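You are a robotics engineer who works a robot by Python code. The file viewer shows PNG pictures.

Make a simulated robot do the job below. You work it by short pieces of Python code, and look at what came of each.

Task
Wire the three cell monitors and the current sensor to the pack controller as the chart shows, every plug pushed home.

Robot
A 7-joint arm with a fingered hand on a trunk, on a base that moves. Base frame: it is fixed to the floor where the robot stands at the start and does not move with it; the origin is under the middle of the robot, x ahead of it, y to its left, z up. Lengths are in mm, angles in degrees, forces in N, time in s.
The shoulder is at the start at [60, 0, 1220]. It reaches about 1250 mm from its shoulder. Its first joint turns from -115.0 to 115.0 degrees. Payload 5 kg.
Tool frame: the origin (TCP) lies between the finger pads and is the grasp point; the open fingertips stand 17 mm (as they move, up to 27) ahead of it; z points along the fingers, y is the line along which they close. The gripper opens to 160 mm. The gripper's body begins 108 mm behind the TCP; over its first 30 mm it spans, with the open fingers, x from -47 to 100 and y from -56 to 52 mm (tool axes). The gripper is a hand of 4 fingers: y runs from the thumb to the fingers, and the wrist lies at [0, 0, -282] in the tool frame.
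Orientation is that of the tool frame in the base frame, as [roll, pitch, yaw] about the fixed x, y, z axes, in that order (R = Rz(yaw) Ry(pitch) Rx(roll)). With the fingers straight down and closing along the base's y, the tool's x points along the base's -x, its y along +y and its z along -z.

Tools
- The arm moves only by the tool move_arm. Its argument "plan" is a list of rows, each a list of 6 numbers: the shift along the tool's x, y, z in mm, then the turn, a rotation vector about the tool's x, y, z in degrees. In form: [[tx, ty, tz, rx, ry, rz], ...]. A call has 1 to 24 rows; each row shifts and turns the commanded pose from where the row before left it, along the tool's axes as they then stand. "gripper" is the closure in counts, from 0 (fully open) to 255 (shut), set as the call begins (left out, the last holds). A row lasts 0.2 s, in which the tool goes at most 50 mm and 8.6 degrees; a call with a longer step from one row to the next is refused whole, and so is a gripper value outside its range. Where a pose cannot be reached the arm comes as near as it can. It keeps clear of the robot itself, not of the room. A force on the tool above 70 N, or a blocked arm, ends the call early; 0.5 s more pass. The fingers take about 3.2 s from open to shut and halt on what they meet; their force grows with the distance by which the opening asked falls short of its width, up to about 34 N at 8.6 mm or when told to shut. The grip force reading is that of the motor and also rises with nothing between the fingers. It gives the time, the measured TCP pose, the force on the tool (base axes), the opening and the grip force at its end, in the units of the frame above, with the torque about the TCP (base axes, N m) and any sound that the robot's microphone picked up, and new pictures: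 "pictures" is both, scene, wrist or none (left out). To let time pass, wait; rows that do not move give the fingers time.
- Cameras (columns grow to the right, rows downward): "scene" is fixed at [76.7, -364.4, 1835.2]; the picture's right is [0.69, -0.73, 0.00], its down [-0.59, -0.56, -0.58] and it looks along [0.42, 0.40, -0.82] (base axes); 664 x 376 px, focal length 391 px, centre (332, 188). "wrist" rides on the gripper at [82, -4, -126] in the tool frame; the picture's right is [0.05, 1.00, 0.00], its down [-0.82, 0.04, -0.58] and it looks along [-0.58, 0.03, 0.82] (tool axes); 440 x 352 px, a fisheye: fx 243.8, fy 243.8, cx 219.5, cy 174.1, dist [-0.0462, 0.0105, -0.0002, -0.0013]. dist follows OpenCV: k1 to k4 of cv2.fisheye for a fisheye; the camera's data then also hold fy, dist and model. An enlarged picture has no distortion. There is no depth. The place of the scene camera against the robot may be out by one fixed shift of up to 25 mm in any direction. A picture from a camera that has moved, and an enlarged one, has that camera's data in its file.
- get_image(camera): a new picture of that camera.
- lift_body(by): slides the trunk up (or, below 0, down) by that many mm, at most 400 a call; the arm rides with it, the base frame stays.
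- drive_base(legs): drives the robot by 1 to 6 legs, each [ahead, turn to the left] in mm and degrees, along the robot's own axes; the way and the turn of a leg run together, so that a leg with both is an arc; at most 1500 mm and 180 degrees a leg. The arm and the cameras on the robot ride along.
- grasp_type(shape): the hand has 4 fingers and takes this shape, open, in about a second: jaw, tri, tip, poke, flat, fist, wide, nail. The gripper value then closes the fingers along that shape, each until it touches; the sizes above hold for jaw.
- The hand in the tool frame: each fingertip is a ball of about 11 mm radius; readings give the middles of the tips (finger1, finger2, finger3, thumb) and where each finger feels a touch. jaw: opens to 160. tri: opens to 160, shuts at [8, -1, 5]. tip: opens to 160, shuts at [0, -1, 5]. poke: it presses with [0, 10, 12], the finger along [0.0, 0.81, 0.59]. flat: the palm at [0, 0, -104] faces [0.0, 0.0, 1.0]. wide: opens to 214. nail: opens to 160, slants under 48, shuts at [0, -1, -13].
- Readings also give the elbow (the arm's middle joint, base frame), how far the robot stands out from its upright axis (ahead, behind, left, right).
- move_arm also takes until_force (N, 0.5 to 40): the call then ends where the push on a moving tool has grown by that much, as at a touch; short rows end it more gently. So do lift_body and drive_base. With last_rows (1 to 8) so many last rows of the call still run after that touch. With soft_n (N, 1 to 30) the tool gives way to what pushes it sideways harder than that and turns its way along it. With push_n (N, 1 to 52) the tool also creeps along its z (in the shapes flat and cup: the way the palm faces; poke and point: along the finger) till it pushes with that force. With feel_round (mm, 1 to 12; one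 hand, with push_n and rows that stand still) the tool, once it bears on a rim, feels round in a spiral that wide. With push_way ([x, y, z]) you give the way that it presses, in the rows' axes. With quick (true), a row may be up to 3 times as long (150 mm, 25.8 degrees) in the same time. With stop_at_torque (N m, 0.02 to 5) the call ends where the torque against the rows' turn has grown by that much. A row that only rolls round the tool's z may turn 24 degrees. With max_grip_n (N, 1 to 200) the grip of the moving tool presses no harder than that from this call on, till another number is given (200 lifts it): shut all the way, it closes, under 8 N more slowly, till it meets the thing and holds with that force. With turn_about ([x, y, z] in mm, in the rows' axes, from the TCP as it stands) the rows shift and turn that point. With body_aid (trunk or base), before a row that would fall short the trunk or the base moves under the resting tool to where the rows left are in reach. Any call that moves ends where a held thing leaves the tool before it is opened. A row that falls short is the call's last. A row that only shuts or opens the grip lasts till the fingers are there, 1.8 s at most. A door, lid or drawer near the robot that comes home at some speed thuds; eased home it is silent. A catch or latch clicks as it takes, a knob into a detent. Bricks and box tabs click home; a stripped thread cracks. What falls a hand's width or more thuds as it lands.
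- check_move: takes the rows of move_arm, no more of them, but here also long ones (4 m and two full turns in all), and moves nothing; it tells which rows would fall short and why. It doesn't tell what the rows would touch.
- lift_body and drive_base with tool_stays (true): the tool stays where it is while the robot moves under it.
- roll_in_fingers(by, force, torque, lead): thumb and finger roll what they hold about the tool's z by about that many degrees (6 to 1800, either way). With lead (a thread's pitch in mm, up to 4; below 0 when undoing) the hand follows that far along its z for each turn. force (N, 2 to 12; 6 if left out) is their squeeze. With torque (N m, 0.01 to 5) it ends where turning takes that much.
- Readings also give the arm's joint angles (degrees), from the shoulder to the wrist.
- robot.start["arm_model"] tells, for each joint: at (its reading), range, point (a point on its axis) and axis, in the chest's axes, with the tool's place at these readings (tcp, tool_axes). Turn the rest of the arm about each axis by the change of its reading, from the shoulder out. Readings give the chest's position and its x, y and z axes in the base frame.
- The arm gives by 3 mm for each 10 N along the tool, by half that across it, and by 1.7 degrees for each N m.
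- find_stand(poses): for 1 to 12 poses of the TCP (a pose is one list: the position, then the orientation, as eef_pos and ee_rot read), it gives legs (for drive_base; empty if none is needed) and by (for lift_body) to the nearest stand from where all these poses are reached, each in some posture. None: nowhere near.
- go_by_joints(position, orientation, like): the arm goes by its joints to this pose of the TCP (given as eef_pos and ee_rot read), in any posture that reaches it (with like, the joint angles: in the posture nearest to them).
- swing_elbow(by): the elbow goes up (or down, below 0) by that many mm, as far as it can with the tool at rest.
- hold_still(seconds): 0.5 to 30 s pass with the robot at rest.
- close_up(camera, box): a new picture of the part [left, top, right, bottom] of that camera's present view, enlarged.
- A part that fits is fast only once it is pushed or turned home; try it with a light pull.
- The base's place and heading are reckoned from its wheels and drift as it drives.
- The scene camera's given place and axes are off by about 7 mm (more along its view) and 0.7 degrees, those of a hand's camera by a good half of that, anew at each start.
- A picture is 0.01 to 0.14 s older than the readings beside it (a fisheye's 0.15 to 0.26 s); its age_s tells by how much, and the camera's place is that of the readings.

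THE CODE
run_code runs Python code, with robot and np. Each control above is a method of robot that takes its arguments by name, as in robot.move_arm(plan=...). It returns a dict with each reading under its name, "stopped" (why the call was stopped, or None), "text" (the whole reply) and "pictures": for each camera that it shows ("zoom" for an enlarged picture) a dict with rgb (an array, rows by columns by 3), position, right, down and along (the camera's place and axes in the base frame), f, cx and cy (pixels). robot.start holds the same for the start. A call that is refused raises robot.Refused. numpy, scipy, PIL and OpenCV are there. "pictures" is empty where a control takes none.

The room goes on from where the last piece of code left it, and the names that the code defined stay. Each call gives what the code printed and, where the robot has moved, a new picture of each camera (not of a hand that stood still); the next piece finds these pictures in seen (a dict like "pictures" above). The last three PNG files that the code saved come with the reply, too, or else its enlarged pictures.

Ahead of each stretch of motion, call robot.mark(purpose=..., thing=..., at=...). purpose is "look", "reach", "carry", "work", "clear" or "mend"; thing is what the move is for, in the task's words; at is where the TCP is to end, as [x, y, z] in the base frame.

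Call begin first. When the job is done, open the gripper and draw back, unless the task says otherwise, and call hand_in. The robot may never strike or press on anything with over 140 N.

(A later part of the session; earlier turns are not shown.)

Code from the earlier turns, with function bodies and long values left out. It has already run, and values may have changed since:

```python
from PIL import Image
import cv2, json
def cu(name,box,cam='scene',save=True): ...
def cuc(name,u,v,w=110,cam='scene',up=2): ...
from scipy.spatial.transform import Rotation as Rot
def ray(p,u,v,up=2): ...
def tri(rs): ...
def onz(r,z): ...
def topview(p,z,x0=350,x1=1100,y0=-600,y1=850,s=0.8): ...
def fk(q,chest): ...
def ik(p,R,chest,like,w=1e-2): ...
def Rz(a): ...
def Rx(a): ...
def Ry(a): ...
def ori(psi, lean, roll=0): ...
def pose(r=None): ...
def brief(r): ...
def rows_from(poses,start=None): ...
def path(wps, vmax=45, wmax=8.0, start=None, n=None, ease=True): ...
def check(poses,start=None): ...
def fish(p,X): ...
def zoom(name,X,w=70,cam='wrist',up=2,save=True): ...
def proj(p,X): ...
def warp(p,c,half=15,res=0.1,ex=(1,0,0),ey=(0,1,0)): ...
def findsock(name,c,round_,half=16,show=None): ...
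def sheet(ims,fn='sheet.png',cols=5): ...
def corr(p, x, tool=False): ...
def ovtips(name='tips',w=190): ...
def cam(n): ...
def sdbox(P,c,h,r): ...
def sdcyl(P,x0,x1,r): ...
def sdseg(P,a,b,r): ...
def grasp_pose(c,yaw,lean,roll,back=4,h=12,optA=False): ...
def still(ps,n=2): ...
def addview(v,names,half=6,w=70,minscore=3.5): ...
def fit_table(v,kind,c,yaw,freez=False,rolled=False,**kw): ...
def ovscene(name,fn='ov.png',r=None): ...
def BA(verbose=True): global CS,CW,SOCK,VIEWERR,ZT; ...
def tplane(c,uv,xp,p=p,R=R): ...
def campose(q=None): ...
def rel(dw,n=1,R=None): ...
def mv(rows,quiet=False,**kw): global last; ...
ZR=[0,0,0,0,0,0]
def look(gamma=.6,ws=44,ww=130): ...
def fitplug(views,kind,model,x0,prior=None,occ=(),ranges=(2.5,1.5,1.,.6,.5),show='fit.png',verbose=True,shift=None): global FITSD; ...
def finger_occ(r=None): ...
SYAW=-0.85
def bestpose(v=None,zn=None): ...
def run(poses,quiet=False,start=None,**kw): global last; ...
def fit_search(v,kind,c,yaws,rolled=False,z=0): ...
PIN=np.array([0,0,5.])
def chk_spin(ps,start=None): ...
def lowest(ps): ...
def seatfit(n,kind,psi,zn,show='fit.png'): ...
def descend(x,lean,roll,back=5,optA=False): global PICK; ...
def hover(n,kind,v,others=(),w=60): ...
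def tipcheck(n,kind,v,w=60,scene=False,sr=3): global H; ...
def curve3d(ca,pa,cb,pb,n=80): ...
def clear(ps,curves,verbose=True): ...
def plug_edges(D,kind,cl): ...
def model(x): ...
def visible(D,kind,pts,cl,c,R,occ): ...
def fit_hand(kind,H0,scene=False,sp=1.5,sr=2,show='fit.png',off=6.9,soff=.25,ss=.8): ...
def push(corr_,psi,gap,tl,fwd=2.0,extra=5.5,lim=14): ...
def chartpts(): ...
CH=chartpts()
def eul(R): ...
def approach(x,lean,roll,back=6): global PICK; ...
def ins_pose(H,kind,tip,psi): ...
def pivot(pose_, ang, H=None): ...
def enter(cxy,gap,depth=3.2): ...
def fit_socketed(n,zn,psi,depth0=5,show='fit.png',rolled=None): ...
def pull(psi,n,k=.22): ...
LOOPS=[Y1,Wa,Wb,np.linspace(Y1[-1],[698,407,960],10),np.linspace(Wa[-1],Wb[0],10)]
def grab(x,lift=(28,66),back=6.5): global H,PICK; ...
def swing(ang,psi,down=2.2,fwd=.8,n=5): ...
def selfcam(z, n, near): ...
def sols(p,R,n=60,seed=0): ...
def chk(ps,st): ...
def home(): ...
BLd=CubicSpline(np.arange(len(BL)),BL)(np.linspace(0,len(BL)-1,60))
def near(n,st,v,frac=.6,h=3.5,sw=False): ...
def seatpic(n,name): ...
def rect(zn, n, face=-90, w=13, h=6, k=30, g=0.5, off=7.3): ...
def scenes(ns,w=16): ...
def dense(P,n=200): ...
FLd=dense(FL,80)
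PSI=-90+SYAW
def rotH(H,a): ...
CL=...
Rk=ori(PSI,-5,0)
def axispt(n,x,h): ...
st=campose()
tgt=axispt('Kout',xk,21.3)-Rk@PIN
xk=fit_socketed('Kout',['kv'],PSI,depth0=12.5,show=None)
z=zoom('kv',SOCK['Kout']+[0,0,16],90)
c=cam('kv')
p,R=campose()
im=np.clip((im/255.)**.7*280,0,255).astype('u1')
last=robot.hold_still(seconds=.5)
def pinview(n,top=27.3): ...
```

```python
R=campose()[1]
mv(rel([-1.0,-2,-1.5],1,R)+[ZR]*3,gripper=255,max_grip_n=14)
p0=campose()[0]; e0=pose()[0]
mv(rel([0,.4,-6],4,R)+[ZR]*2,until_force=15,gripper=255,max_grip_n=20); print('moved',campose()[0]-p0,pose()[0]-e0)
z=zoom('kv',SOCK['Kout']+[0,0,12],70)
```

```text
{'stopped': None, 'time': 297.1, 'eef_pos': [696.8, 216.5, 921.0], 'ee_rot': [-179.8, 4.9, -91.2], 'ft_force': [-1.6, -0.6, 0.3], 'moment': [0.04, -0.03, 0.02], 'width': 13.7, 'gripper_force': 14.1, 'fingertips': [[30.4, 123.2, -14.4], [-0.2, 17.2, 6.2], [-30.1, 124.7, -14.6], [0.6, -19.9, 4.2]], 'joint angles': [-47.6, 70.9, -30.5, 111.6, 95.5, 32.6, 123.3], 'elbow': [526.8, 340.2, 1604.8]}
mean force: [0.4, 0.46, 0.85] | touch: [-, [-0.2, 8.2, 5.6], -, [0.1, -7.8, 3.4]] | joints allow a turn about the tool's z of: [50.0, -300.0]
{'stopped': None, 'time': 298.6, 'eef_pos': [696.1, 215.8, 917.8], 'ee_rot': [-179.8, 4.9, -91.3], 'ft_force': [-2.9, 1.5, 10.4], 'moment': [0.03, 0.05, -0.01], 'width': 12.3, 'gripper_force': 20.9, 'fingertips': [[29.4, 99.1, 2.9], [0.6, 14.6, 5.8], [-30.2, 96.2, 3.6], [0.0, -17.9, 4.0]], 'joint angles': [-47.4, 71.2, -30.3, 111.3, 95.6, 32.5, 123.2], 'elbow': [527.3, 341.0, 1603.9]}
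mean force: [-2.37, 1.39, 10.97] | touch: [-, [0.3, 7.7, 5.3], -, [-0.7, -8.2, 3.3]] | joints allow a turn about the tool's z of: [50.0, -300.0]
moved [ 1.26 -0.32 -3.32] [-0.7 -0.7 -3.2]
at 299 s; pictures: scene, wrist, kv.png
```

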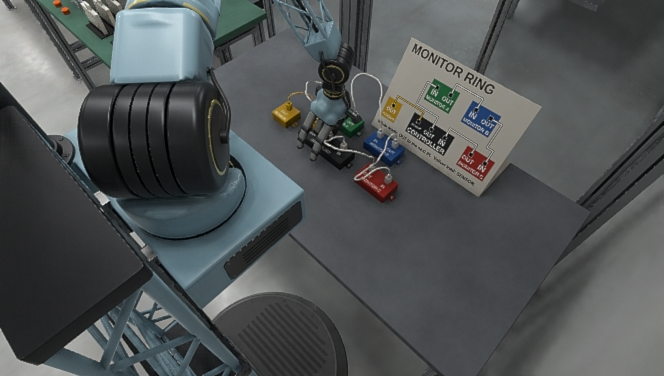

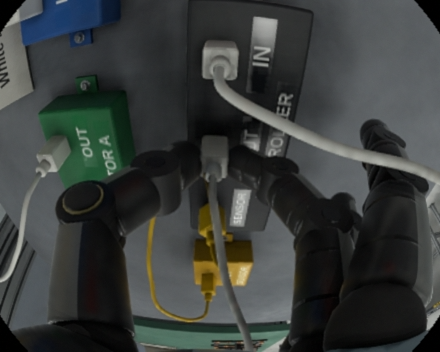

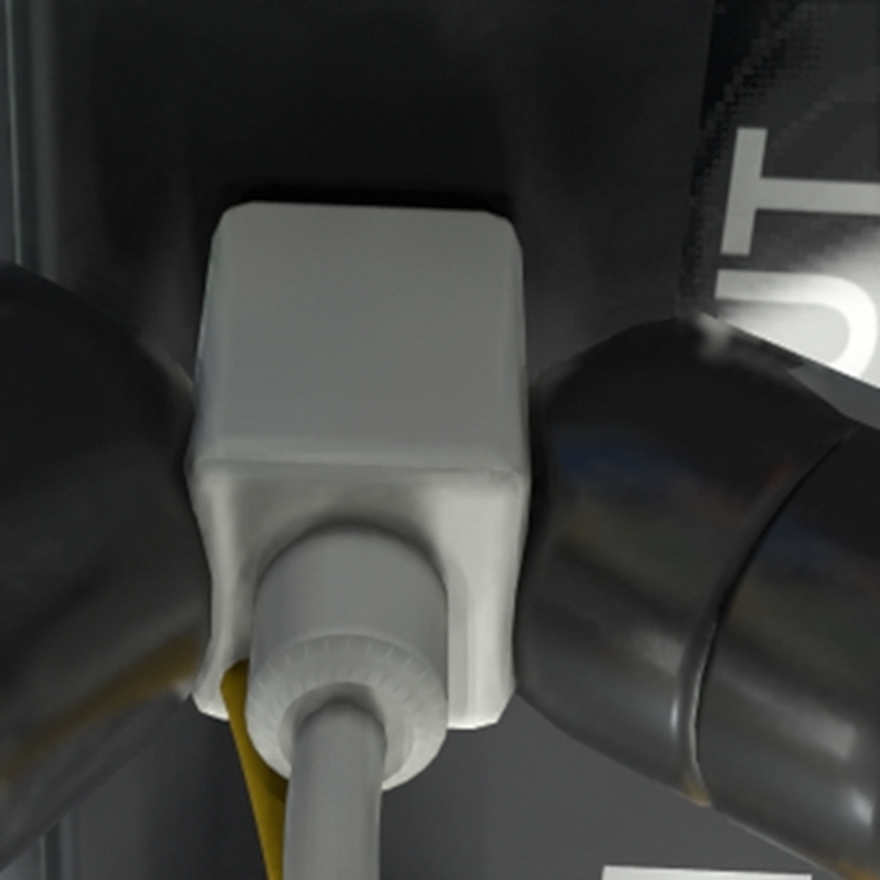

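```python
R=campose()[1]
robot.mark(purpose='work',thing='white plug in controller OUT (press home, light pull)',at=pose()[0].tolist())
mv(rel([-1.8,.9,-.5],2,R)+[ZR]*2); F=np.array(last['mean force'])
mv(rel([F[0]*.3,F[1]*.3,(F[2]+1.5)*.42],3,R)+[ZR]*2)
z=zoom('kv',SOCK['Kout']+[0,0,12],90)
```

```text
{'stopped': None, 'time': 299.5, 'eef_pos': [695.5, 216.4, 918.4], 'ee_rot': [-179.8, 5.1, -91.4], 'ft_force': [1.9, 1.8, 11.4], 'moment': [0.01, 0.0, 0.02], 'width': 12.4, 'gripper_force': 20.2, 'fingertips': [[29.8, 98.2, 3.8], [0.6, 14.6, 5.8], [-30.1, 94.3, 5.0], [0.0, -17.9, 4.0]], 'joint angles': [-47.8, 71.8, -30.6, 111.2, 96.6, 32.9, 122.8], 'elbow': [528.2, 342.5, 1602.2]}
mean force: [1.18, 1.26, 11.39] | touch: [-, [0.3, 7.9, 5.6], -, [0.2, -8.4, 3.1]] | joints allow a turn about the tool's z of: [50.0, -300.0]
{'stopped': None, 'time': 300.6, 'eef_pos': [695.7, 217.7, 918.6], 'ee_rot': [-179.7, 4.8, -91.3], 'ft_force': [0.6, -0.4, -0.1], 'moment': [0.01, -0.02, 0.04], 'width': 12.2, 'gripper_force': 19.4, 'fingertips': [[29.8, 98.2, 3.8], [0.6, 14.6, 5.8], [-30.1, 94.3, 5.0], [0.0, -17.9, 4.0]], 'joint angles': [-47.8, 71.6, -30.6, 111.3, 96.2, 32.8, 123.0], 'elbow': [527.2, 343.3, 1605.4]}
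mean force: [-0.37, -0.23, 1.1] | touch: [-, [0.5, 8.1, 6.0], -, [0.1, -8.3, 2.0]] | joints allow a turn about the tool's z of: [50.0, -300.0]
at 301 s; pictures: scene, wrist, kv.png
```

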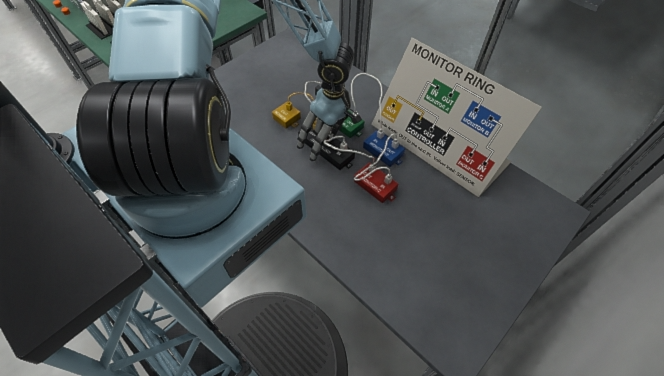

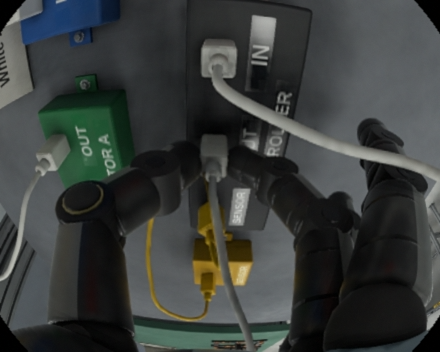

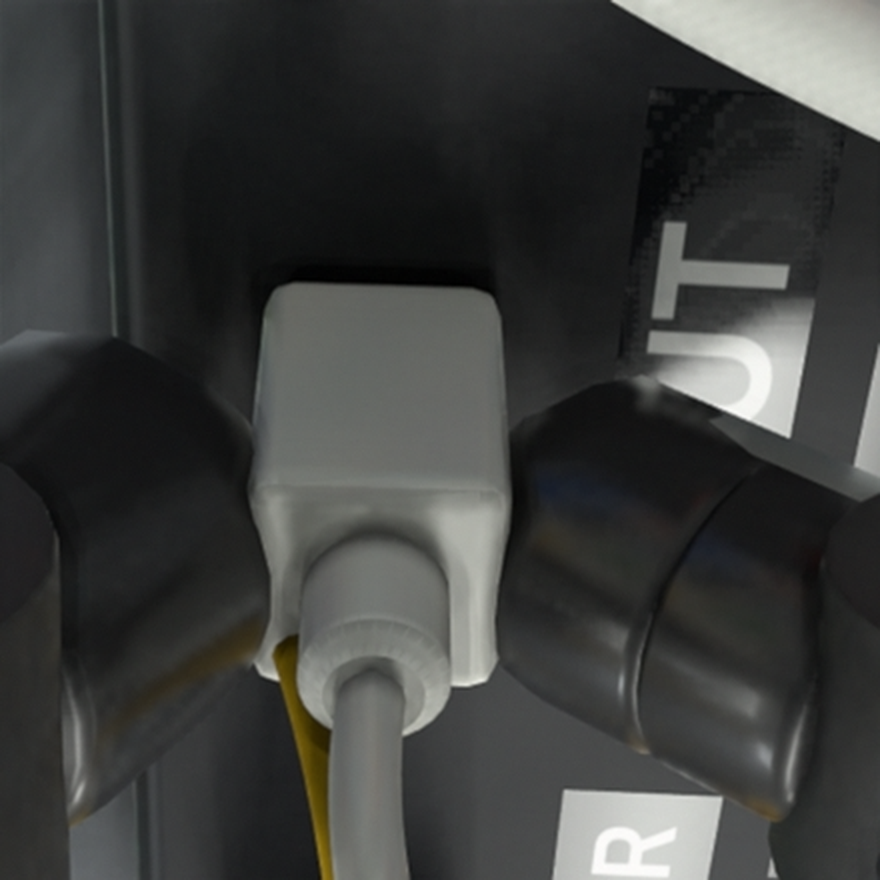

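```python
R=campose()[1]; e0=pose()[0]
mv(rel([0,0,1.9],2,R)+[ZR]*2); print(pose()[0]-e0)
if last['mean force'][2]<-1:
    robot.mark(purpose='clear',thing='white plug in controller OUT',at=(pose()[0]+[0,-10,170]).tolist())
    mv(rel([0,0,-.8],1,R)+[ZR]*2,gripper=207)
z=zoom('kv',SOCK['Kout']+[0,10,22],130)
```

```text
{'stopped': None, 'time': 302.1, 'eef_pos': [695.8, 217.7, 918.9], 'ee_rot': [-179.7, 4.8, -91.2], 'ft_force': [0.3, -0.8, -0.7], 'moment': [0.0, 0.0, 0.01], 'width': 11.6, 'gripper_force': 19.8, 'fingertips': [[29.8, 98.2, 3.8], [0.6, 14.6, 5.8], [-30.1, 94.3, 5.0], [0.0, -17.9, 4.0]], 'joint angles': [-47.9, 71.4, -30.5, 111.3, 96.0, 32.7, 123.3], 'elbow': [527.3, 343.8, 1604.8]}
mean force: [-0.06, -1.03, -0.09] | touch: [-, [-0.4, 7.9, 6.6], -, [0.0, -8.5, 3.4]] | joints allow a turn about the tool's z of: [50.0, -300.0]
[0.1 0.  0.3]
at 302 s; pictures: scene, wrist, kv.png
```

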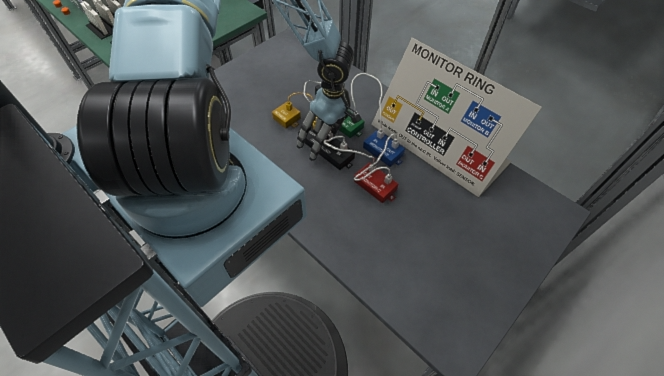

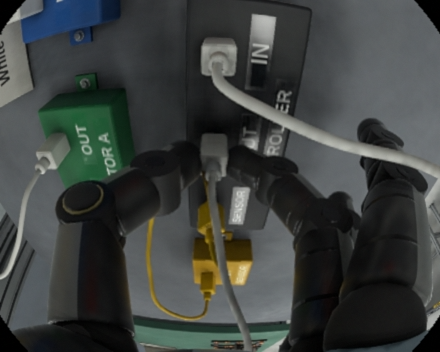

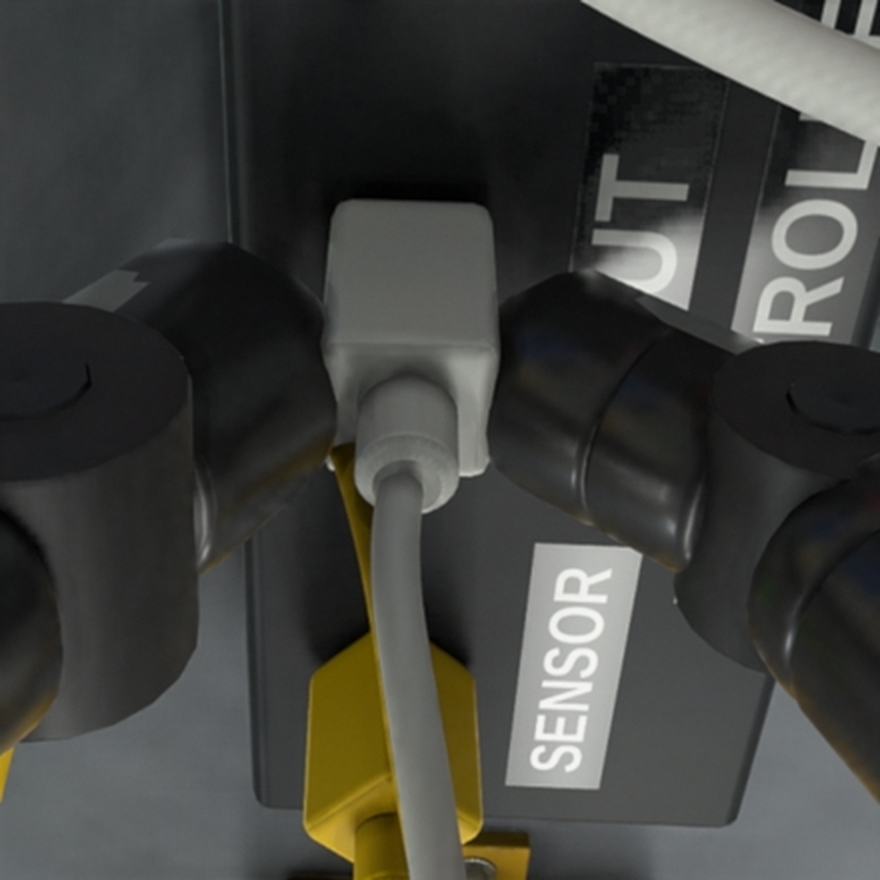

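```python
R=campose()[1]; e0=pose()[0]
mv(rel([0,-.3,1.6],1,R)+[ZR]*2); print(pose()[0]-e0)
if last['mean force'][2]<-1:
    robot.mark(purpose='clear',thing='white plug in controller OUT',at=(pose()[0]+[0,-10,170]).tolist())
    mv(rel([0,0,-1.2],1,R)+[ZR]*2,gripper=207)
z=zoom('kv',SOCK['Kout']+[0,10,22],130)
```

```text
{'stopped': None, 'time': 303.0, 'eef_pos': [696.1, 218.1, 922.0], 'ee_rot': [-179.7, 4.8, -91.2], 'ft_force': [0.3, -0.6, -4.0], 'moment': [0.0, -0.04, -0.04], 'width': 11.0, 'gripper_force': 20.3, 'fingertips': [[29.8, 98.2, 3.8], [-0.6, 15.5, 6.3], [-30.1, 94.3, 5.0], [0.0, -17.9, 4.0]], 'joint angles': [-47.9, 71.3, -30.5, 111.5, 96.0, 32.7, 123.2], 'elbow': [525.6, 345.4, 1606.1]}
mean force: [1.22, -0.09, -3.95] | touch: [-, [0.3, 7.7, 6.7], -, [0.1, -8.1, 3.5]] | joints allow a turn about the tool's z of: [50.0, -300.0]
[0.3 0.4 3.1]
{'stopped': None, 'time': 304.8, 'eef_pos': [695.0, 216.5, 921.6], 'ee_rot': [-179.7, 4.8, -91.2], 'ft_force': [0.3, -0.4, -0.6], 'moment': [-0.01, 0.0, -0.02], 'width': 31.8, 'gripper_force': 0.2, 'fingertips': [[30.8, 121.2, -10.9], [-0.2, 25.8, 6.2], [-29.6, 124.2, -14.9], [-0.1, -28.3, 4.3]], 'joint angles': [-47.8, 71.3, -30.5, 111.5, 96.0, 32.7, 123.1], 'elbow': [527.7, 343.5, 1609.2]}
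mean force: [0.32, -0.03, -0.24] | joints allow a turn about the tool's z of: [50.0, -300.0]
at 305 s; pictures: scene, wrist, kv.png
```

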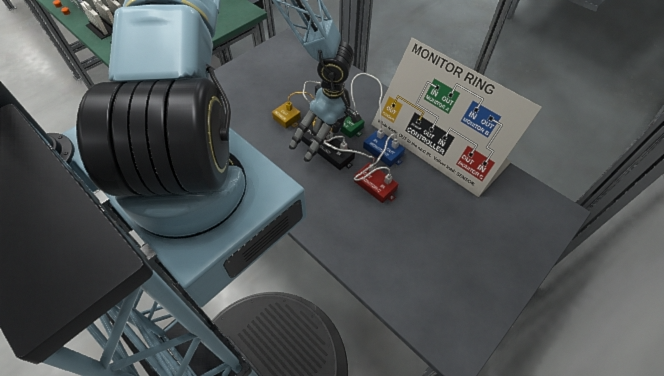

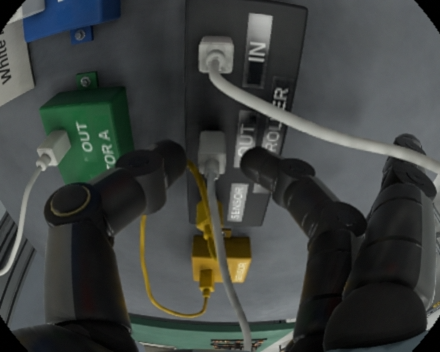

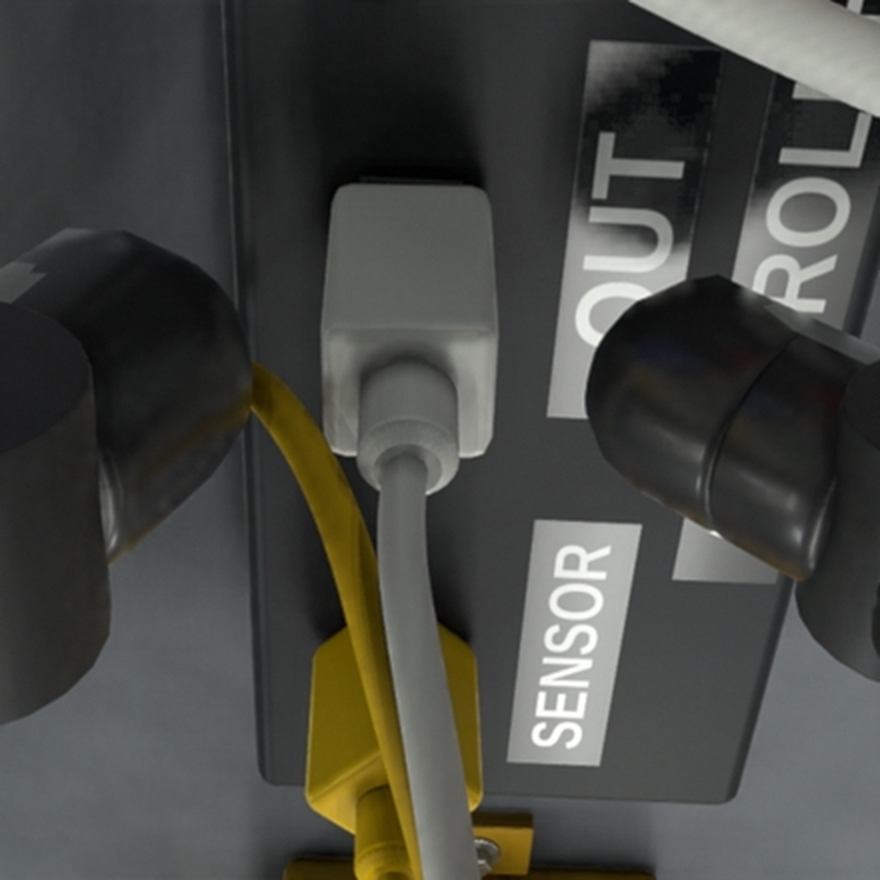

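```python
names=['Cin','Cout','Bin','Bout','Kin']
scenes(names,w=16)
for n in names: seatfit(n,'w',SYAW-90,'q_'+n,show=None)
z=zoom('kv',SOCK['Kout']+[0,-4,6],36)
```

```text
n 72 med err mm 0.19; seated Cin side 0.27 gap -0.47 yaw -90.6
 n 65 med err mm 0.23; seated Cout side -0.25 gap -0.71 yaw -90.4
 n 63 med err mm 0.22; seated Bin side -1.01 gap 1.18 yaw -91.6
 n 64 med err mm 0.25; seated Bout side -1.03 gap 1.66 yaw -90.6
 n 61 med err mm 0.06; seated Kin side -0.21 gap -0.64 yaw -89.5
at 305 s; pictures: seats.png, kv.png
```

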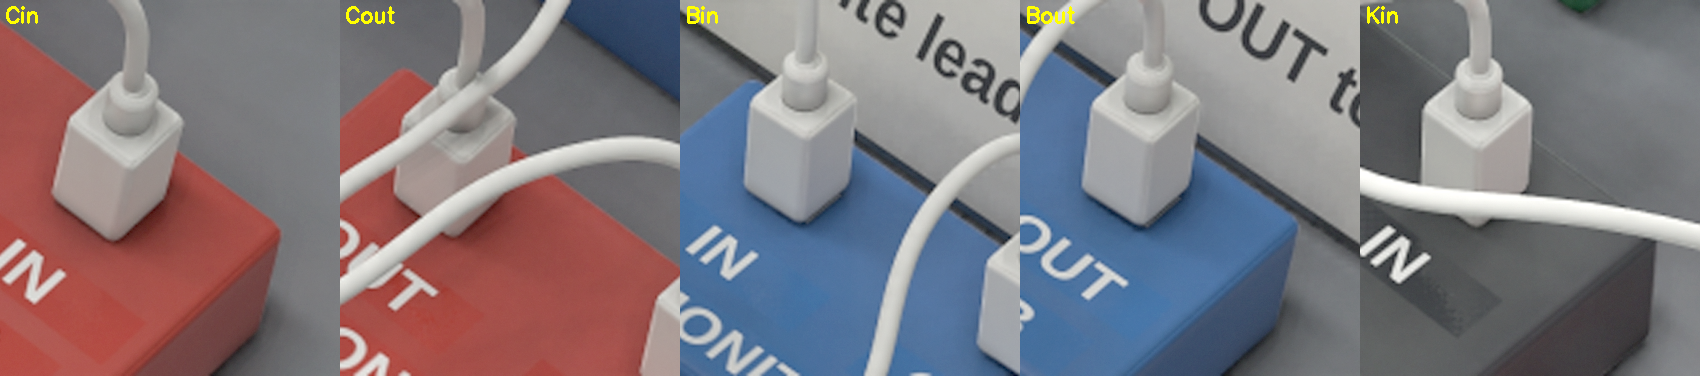

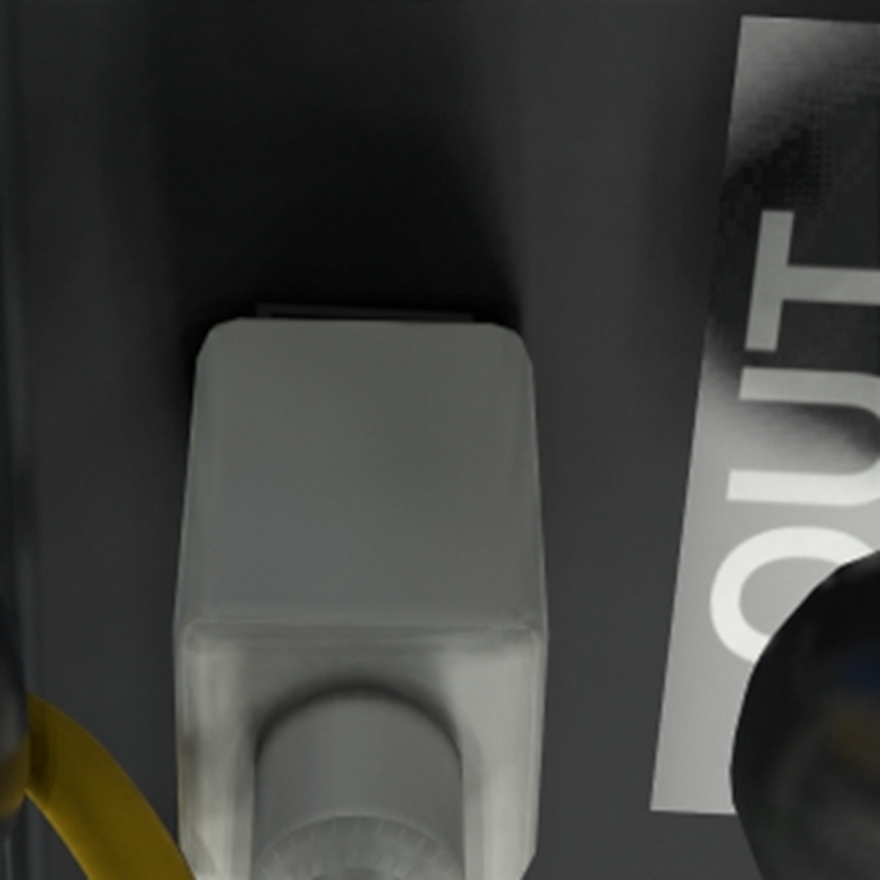

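```python
for n,ps_ in [('S',-100),('Cs',-128)]:
    seatfit(n,'y',ps_,'q_'+n,show='fy_%s.png'%n)
pinview('Kout',27)
```

```text
n 57 med err mm 0.20; seated S side 0.12 gap -0.05 yaw -104.5
 n 62 med err mm 0.12; seated Cs side -0.63 gap -0.23 yaw -130.7
[-1.46  0.33 22.86] [-0.63  0.09 22.42]
at 305 s; pictures: fy_S.png, fy_Cs.png, kv.png
```

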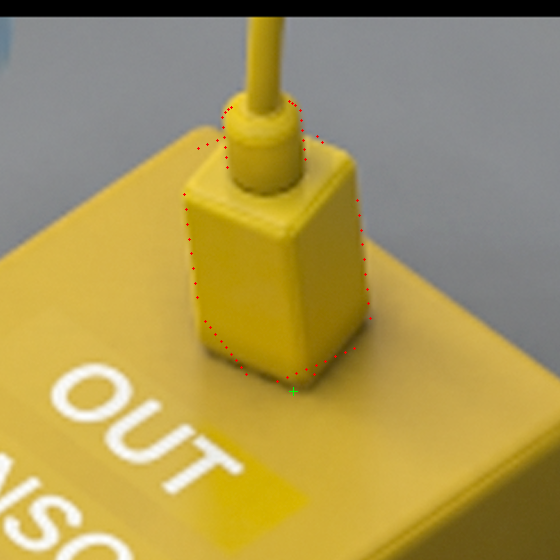

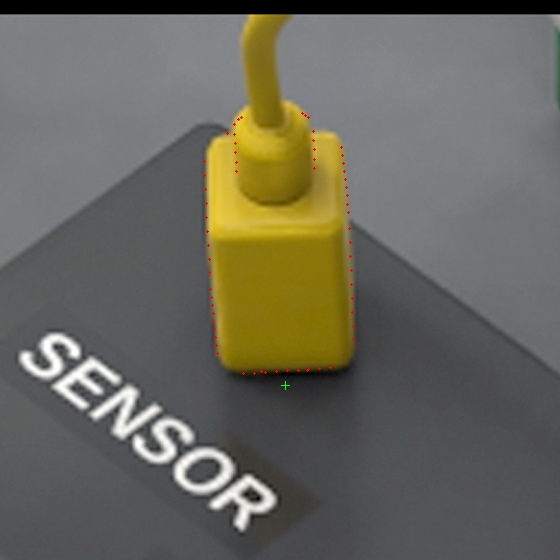

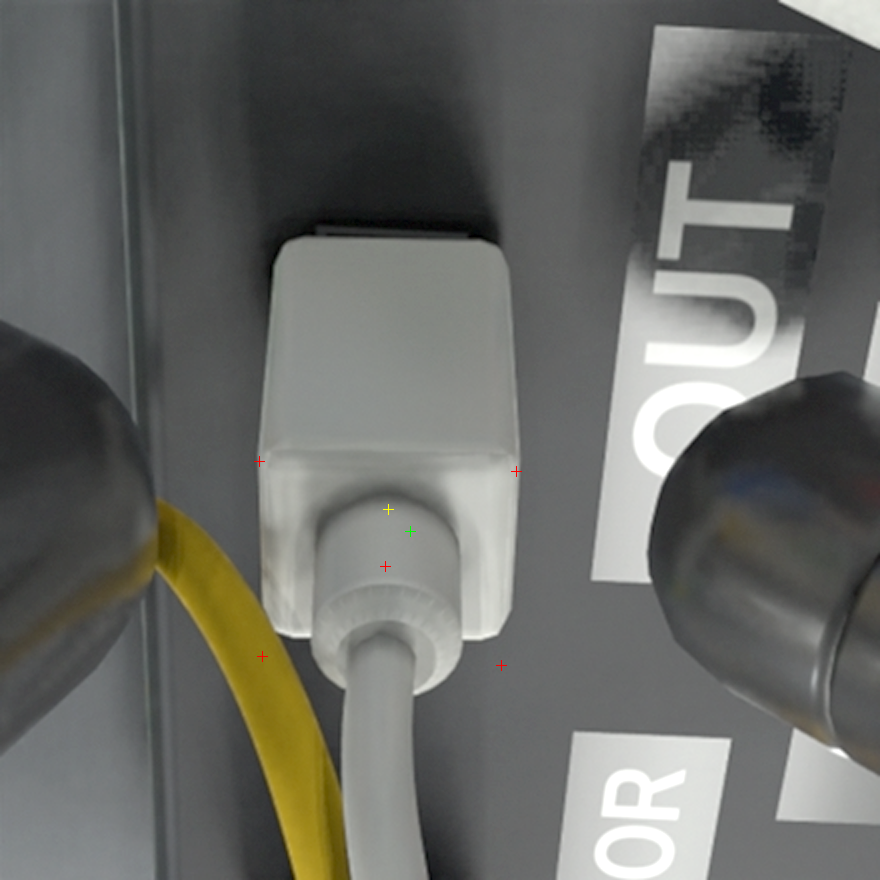

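```python
robot.mark(purpose='work',thing='white plug in controller OUT (press fully down)',at=(pose()[0]+[0,0,-3]).tolist())
R=campose()[1]
mv(rel([.5,0,-1.2],1,R)+[ZR]*2,gripper=255,max_grip_n=16)
mv(rel([0,.3,-6],4,R)+[ZR]*2,until_force=15,gripper=255,max_grip_n=20)
z=zoom('kv',SOCK['Kout']+[0,-4,6],36)
```

```text
{'stopped': None, 'time': 305.8, 'eef_pos': [695.2, 218.2, 920.5], 'ee_rot': [-179.7, 4.9, -91.3], 'ft_force': [2.0, -0.4, 2.0], 'moment': [0.04, -0.03, 0.01], 'width': 13.0, 'gripper_force': 6.4, 'fingertips': [[30.4, 125.0, -15.2], [0.1, 17.8, 7.5], [-29.6, 124.2, -14.9], [-0.7, -20.4, 5.4]], 'joint angles': [-47.8, 71.3, -30.5, 111.4, 96.1, 32.6, 123.1], 'elbow': [526.2, 345.2, 1605.2]}
mean force: [1.11, 0.21, 0.9] | touch: [-, [0.1, 7.7, 6.2], -, -] | joints allow a turn about the tool's z of: [50.0, -300.0]
{'stopped': None, 'time': 307.3, 'eef_pos': [694.4, 218.0, 918.7], 'ee_rot': [-179.7, 4.9, -91.3], 'ft_force': [0.6, 0.0, 12.1], 'moment': [0.06, 0.04, -0.01], 'width': 12.9, 'gripper_force': 20.2, 'fingertips': [[30.1, 97.4, 3.8], [0.3, 14.4, 5.2], [-29.7, 95.6, 4.2], [-0.4, -18.3, 2.9]], 'joint angles': [-47.6, 71.6, -30.3, 111.2, 96.2, 32.6, 122.9], 'elbow': [526.9, 341.2, 1604.8]}
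mean force: [0.52, 0.96, 11.43] | touch: [-, [0.0, 8.3, 5.1], -, [-0.3, -8.5, 4.7]] | joints allow a turn about the tool's z of: [50.0, -300.0]
at 307 s; pictures: scene, wrist, kv.png
```

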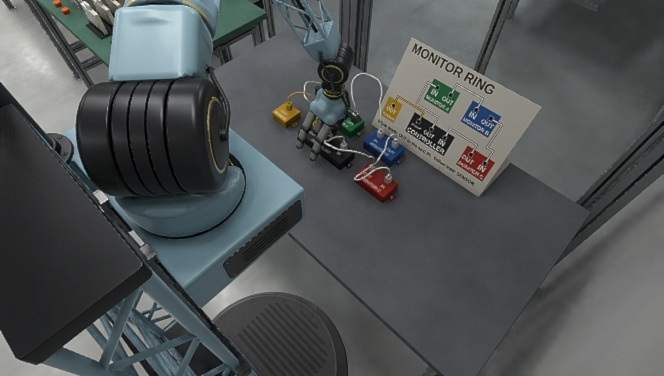

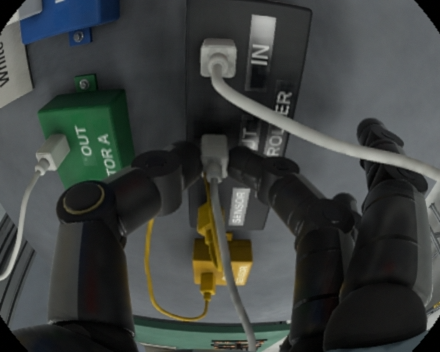

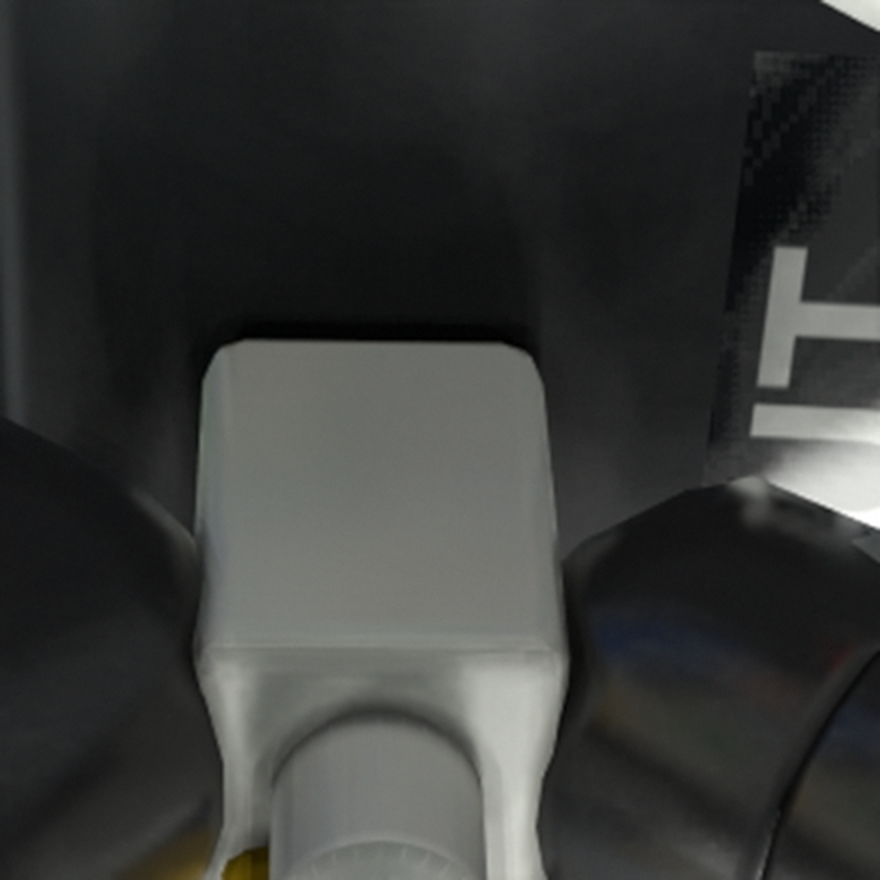

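```python
robot.mark(purpose='clear',thing='white plug in controller OUT',at=(pose()[0]+[0,-10,150]).tolist())
R=campose()[1]; mv(rel([0,0,2.5],1,R)+[ZR]*2,gripper=207)
z=zoom('kv',SOCK['Kout']+[0,-4,6],36)
st=campose(); p,R=st
Rb=ori(SYAW,18,0); pb=SOCK['Bout']+[0,.8,21.3]-Rb@PIN; preb=pb+[-3,0,42]
wps=[(p+[0,-4,60],R),(p+[5,-12,145],ori(-86,-3,0)),(np.array([765,125,1090]),ori(-45,8,0)),(pb+[-4,0,125],ori(-4,17,0)),(preb+[0,0,12],Rb)]
ps=path(wps,vmax=42,start=st)+[(preb,Rb)]; full=ps+[(pb,Rb)]; chk_spin(ps,st)
clear(full,[FLd]); clear(full,[CL]); clear(full,[BLd]); clear(full,LOOPS); clear(full,[CH]); print(chk(full,st))
```

```text
{'stopped': None, 'time': 308.4, 'eef_pos': [694.5, 217.7, 918.1], 'ee_rot': [-179.7, 4.8, -91.3], 'ft_force': [0.7, 0.4, -1.1], 'moment': [0.0, -0.01, -0.02], 'width': 33.1, 'gripper_force': 0.0, 'fingertips': [[29.5, 124.5, -15.3], [0.3, 25.8, 5.7], [-29.5, 124.0, -14.6], [0.3, -28.5, 3.4]], 'joint angles': [-47.5, 71.6, -30.2, 111.2, 96.2, 32.4, 122.9], 'elbow': [526.9, 341.2, 1604.8]}
mean force: [0.28, 0.16, 1.55] | joints allow a turn about the tool's z of: [50.0, -300.0]
rows 18 sum turn [ 11.06  22.01 -89.44] max 41.2 7.9
24/2(896) 32/14(938) 32/0(979) 40/0(1018) 38/0(1028) 50/0(1036) 53/3(1042) 63/3(1046) 69/3(1048) 70/3(1048) 75/3(1045) 88/3(1039) 104/3(1030) 118/3(1018) 121/3(995) 106/5(954) 96/13(938) 88/13(926) 64/13(884)
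115/12(896) 145/12(938) 152/14(979) 154/14(1018) 146/14(1028) 134/14(1036) 120/14(1042) 108/14(1046) 99/14(1048) 92/14(1048) 85/14(1045) 78/14(1039) 72/14(1030) 65/14(1018) 48/14(995) 16/9(954) 4/9(938) -2/14(926) 5/14(884)
51/11(896) 65/11(938) 83/11(979) 102/11(1018) 104/10(1028) 102/10(1036) 98/10(1042) 91/14(1046) 79/14(1048) 71/14(1048) 65/14(1045) 63/14(1039) 65/14(1030) 62/9(1018) 49/9(995) 30/10(954) 22/10(938) 17/10(926) 2/10(884)
-4/14(896) 1/10(938) 14/9(979) 43/14(1018) 55/14(1028) 70/14(1036) 83/9(1042) 97/9(1046) 109/9(1048) 121/9(1048) 134/9(1045) 147/10(1039) 153/10(1030) 150/11(1018) 136/11(995) 118/11(954) 114/11(938) 112/11(926) 116/11(884)
143/11(896) 164/11(938) 184/11(979) 201/11(1018) 201/11(1028) 197/14(1036) 185/14(1042) 172/14(1046) 160/14(1048) 149/14(1048) 135/14(1045) 121/14(1039) 107/14(1030) 94/14(1018) 80/14(995) 57/14(954) 48/14(938) 42/14(926) 17/14(884)
every row is in reach
at 308 s; pictures: scene, wrist, kv.png
```

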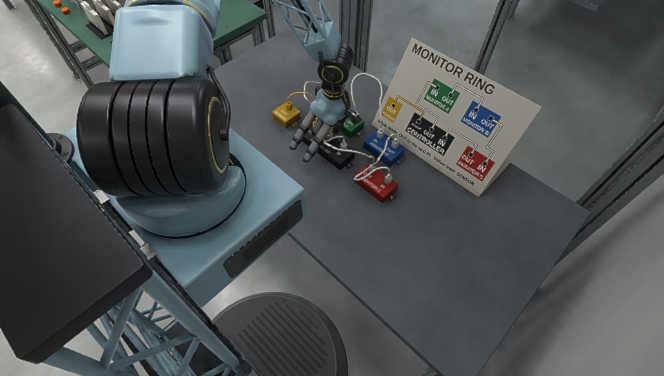

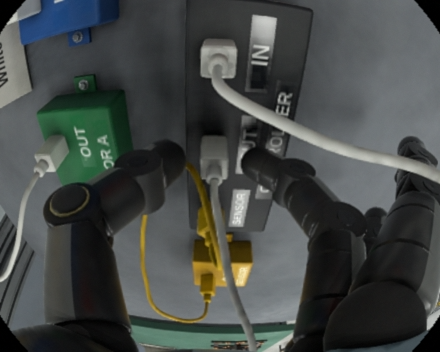

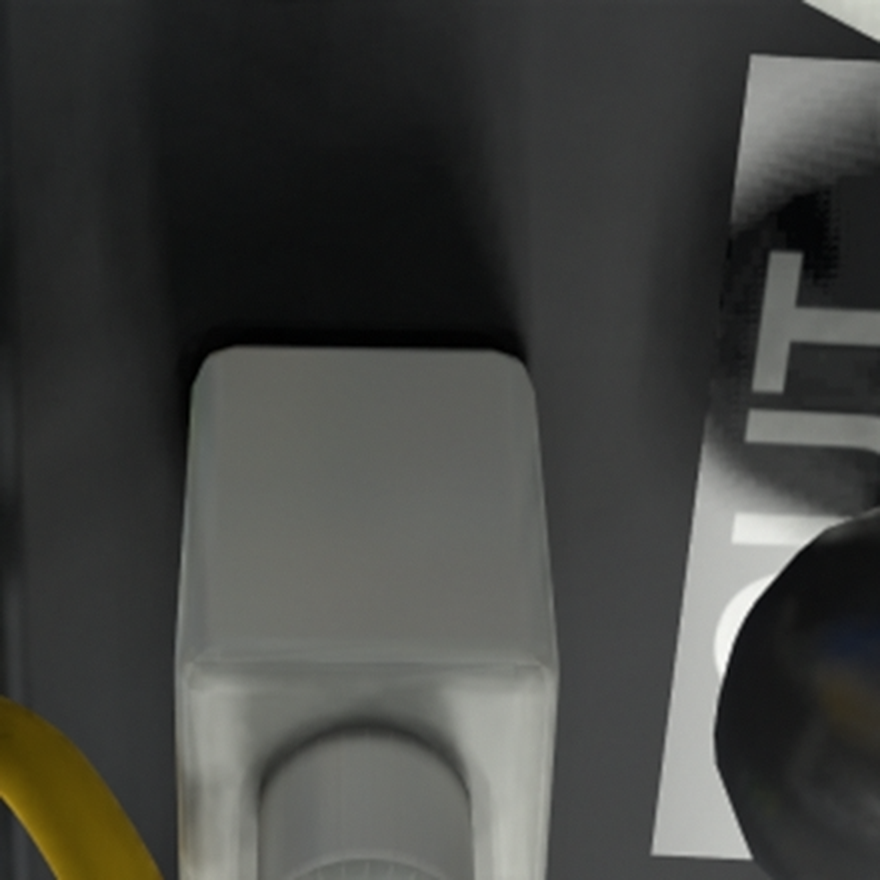

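```python
robot.mark(purpose='mend',thing='white plug in B OUT, standing proud',at=pb.tolist())
run(still(ps,2),start=st,gripper=207)
pinview('Bout',27)
```

```text
{'stopped': None, 'time': 312.9, 'eef_pos': [810.4, 46.0, 961.2], 'ee_rot': [180.0, -17.7, -0.5], 'ft_force': [-0.5, -0.1, 0.0], 'moment': [-0.02, -0.01, 0.03], 'width': 30.5, 'gripper_force': 0.0, 'fingertips': [[29.5, 124.5, -15.3], [-0.1, 25.4, 5.5], [-29.5, 124.0, -14.6], [-0.7, -28.5, 4.5]], 'joint angles': [-32.9, 68.2, -31.8, 113.6, 124.6, 27.1, -9.6], 'elbow': [599.1, 240.1, 1633.1]}
mean force: [0.04, -0.13, -0.94] | joints allow a turn about the tool's z of: [230.0, -160.0]
err [ 2.5 -1.5 -0.4] [-0.04  0.37  0.26]
[-0.54 -0.74 62.87] [-2.13  0.78 62.24]
at 313 s; pictures: scene, wrist, kv.png
```

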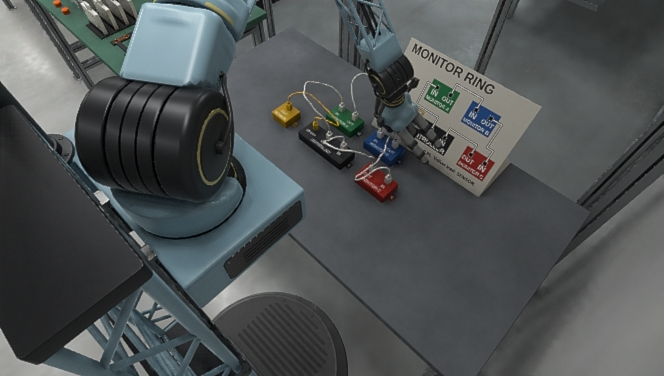

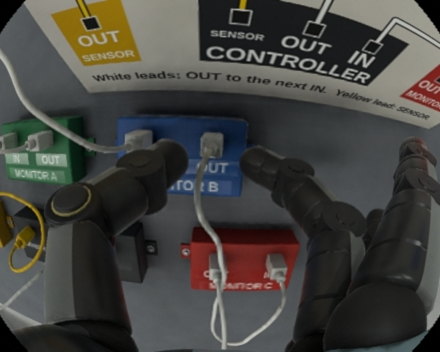

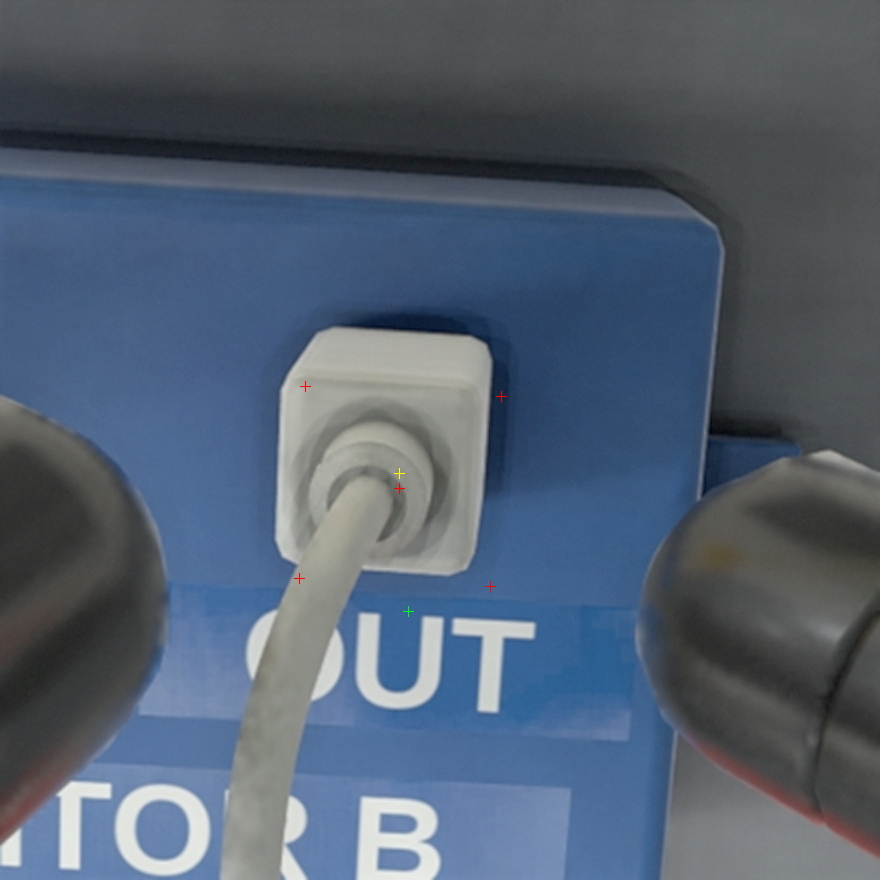

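```python
st=campose(); tgt=SOCK['Bout']+[1,-.3,21]-Rb@PIN
run(still(path([(tgt,Rb)],vmax=5,ease=False,start=st),3),start=st,until_force=4)
pinview('Bout',27)
```

```text
{'stopped': None, 'time': 315.4, 'eef_pos': [811.9, 46.5, 918.4], 'ee_rot': [-179.6, -17.9, -0.7], 'ft_force': [0.0, 0.2, 0.7], 'moment': [0.04, 0.01, -0.01], 'width': 30.5, 'gripper_force': 0.1, 'fingertips': [[29.5, 124.5, -15.3], [-0.1, 25.4, 5.5], [-29.5, 124.0, -14.6], [-0.7, -28.5, 4.5]], 'joint angles': [-33.1, 73.5, -31.7, 110.7, 129.1, 29.1, -11.3], 'elbow': [608.6, 248.1, 1585.6]}
mean force: [0.12, 0.08, -0.18] | joints allow a turn about the tool's z of: [230.0, -120.0]
err [-2.8 -0.9 -2.3] [0.32 0.03 0.24]
[-1.85 -1.18 18.72] [-0.62  1.31 19.45]
at 315 s; pictures: scene, wrist, kv.png
```

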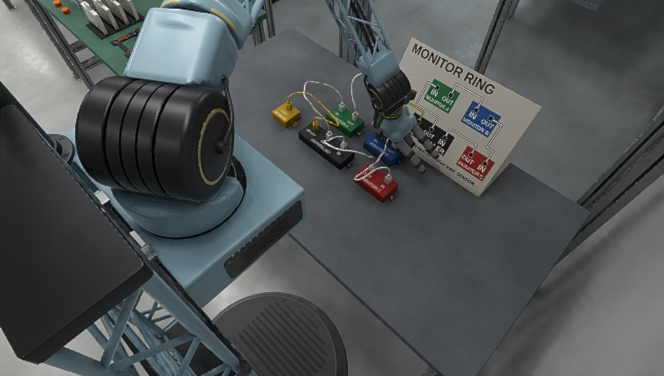

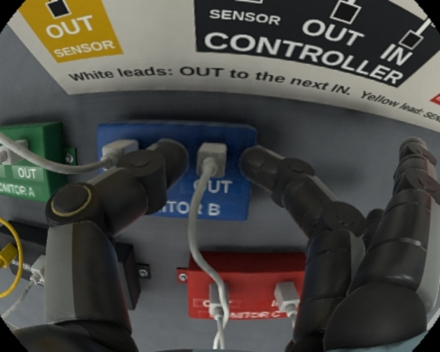

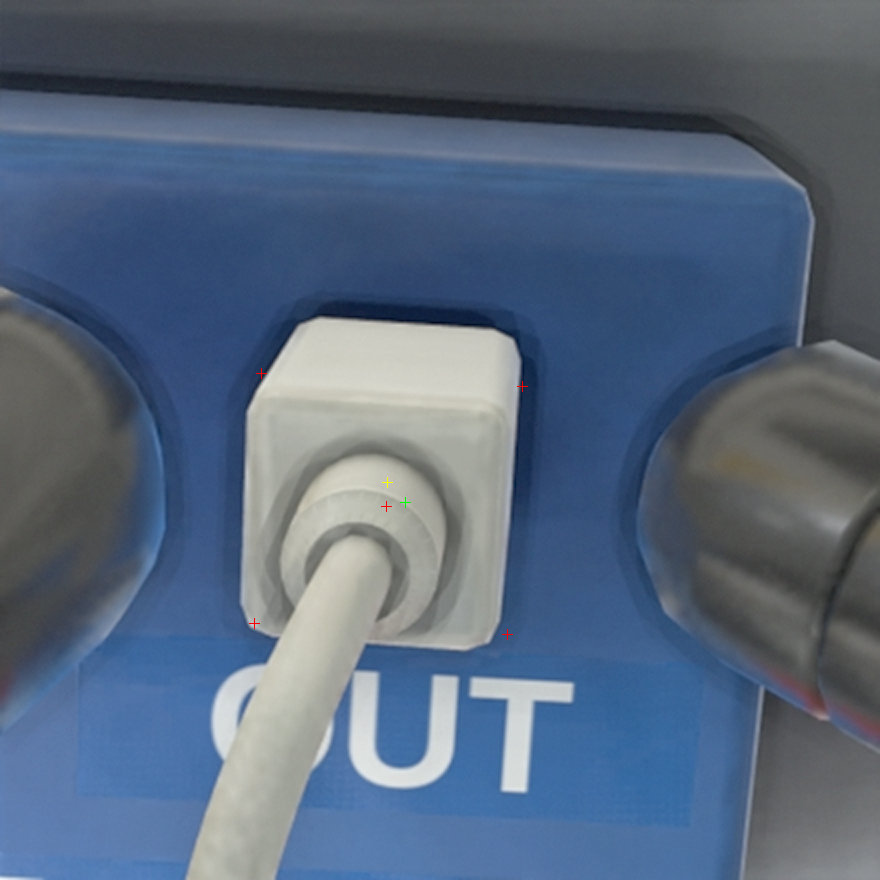

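```python
robot.mark(purpose='work',thing='white plug in B OUT (press fully down)',at=(pose()[0]+[0,0,-1]).tolist())
R=campose()[1]
mv(rel([0,0,2.6],1,R)+[ZR]*3,gripper=255,max_grip_n=16)
mv(rel([.6,0,-6.5],4,R)+[ZR]*2,until_force=15,gripper=255,max_grip_n=20)
z=zoom('kv',SOCK['Bout']+[0,0,10],50)
scenes(['Bout','Bin','Kout'],w=16)
```

```text
{'stopped': None, 'time': 316.7, 'eef_pos': [811.5, 46.6, 922.0], 'ee_rot': [-179.6, -17.9, -0.7], 'ft_force': [1.8, -0.7, -0.3], 'moment': [-0.01, 0.03, 0.0], 'width': 13.3, 'gripper_force': 16.0, 'fingertips': [[30.4, 122.9, -12.6], [-0.4, 14.9, 5.6], [-30.3, 123.6, -14.2], [0.0, -20.2, 4.2]], 'joint angles': [-33.1, 73.2, -31.7, 111.0, 129.0, 29.1, -11.3], 'elbow': [606.6, 247.0, 1587.3]}
mean force: [-0.04, -0.04, 0.16] | touch: [-, [-0.1, 6.8, 5.8], -, [0.5, -10.1, 2.6]] | joints allow a turn about the tool's z of: [230.0, -130.0]
{'stopped': None, 'time': 318.1, 'eef_pos': [812.1, 46.3, 918.8], 'ee_rot': [-179.5, -18.0, -0.8], 'ft_force': [-0.2, -0.7, 10.2], 'moment': [-0.01, -0.01, 0.0], 'width': 13.3, 'gripper_force': 20.3, 'fingertips': [[30.3, 95.9, 3.4], [-0.3, 14.2, 4.8], [-29.9, 95.0, 4.9], [-0.4, -18.0, 3.3]], 'joint angles': [-33.2, 73.6, -31.8, 110.7, 129.3, 29.2, -11.4], 'elbow': [607.6, 247.1, 1583.4]}
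mean force: [0.18, -0.52, 11.17] | touch: [-, [0.4, 6.5, 5.9], -, [0.3, -8.6, 3.3]] | joints allow a turn about the tool's z of: [230.0, -120.0]
at 318 s; pictures: scene, wrist, kv.png, seats.png
```

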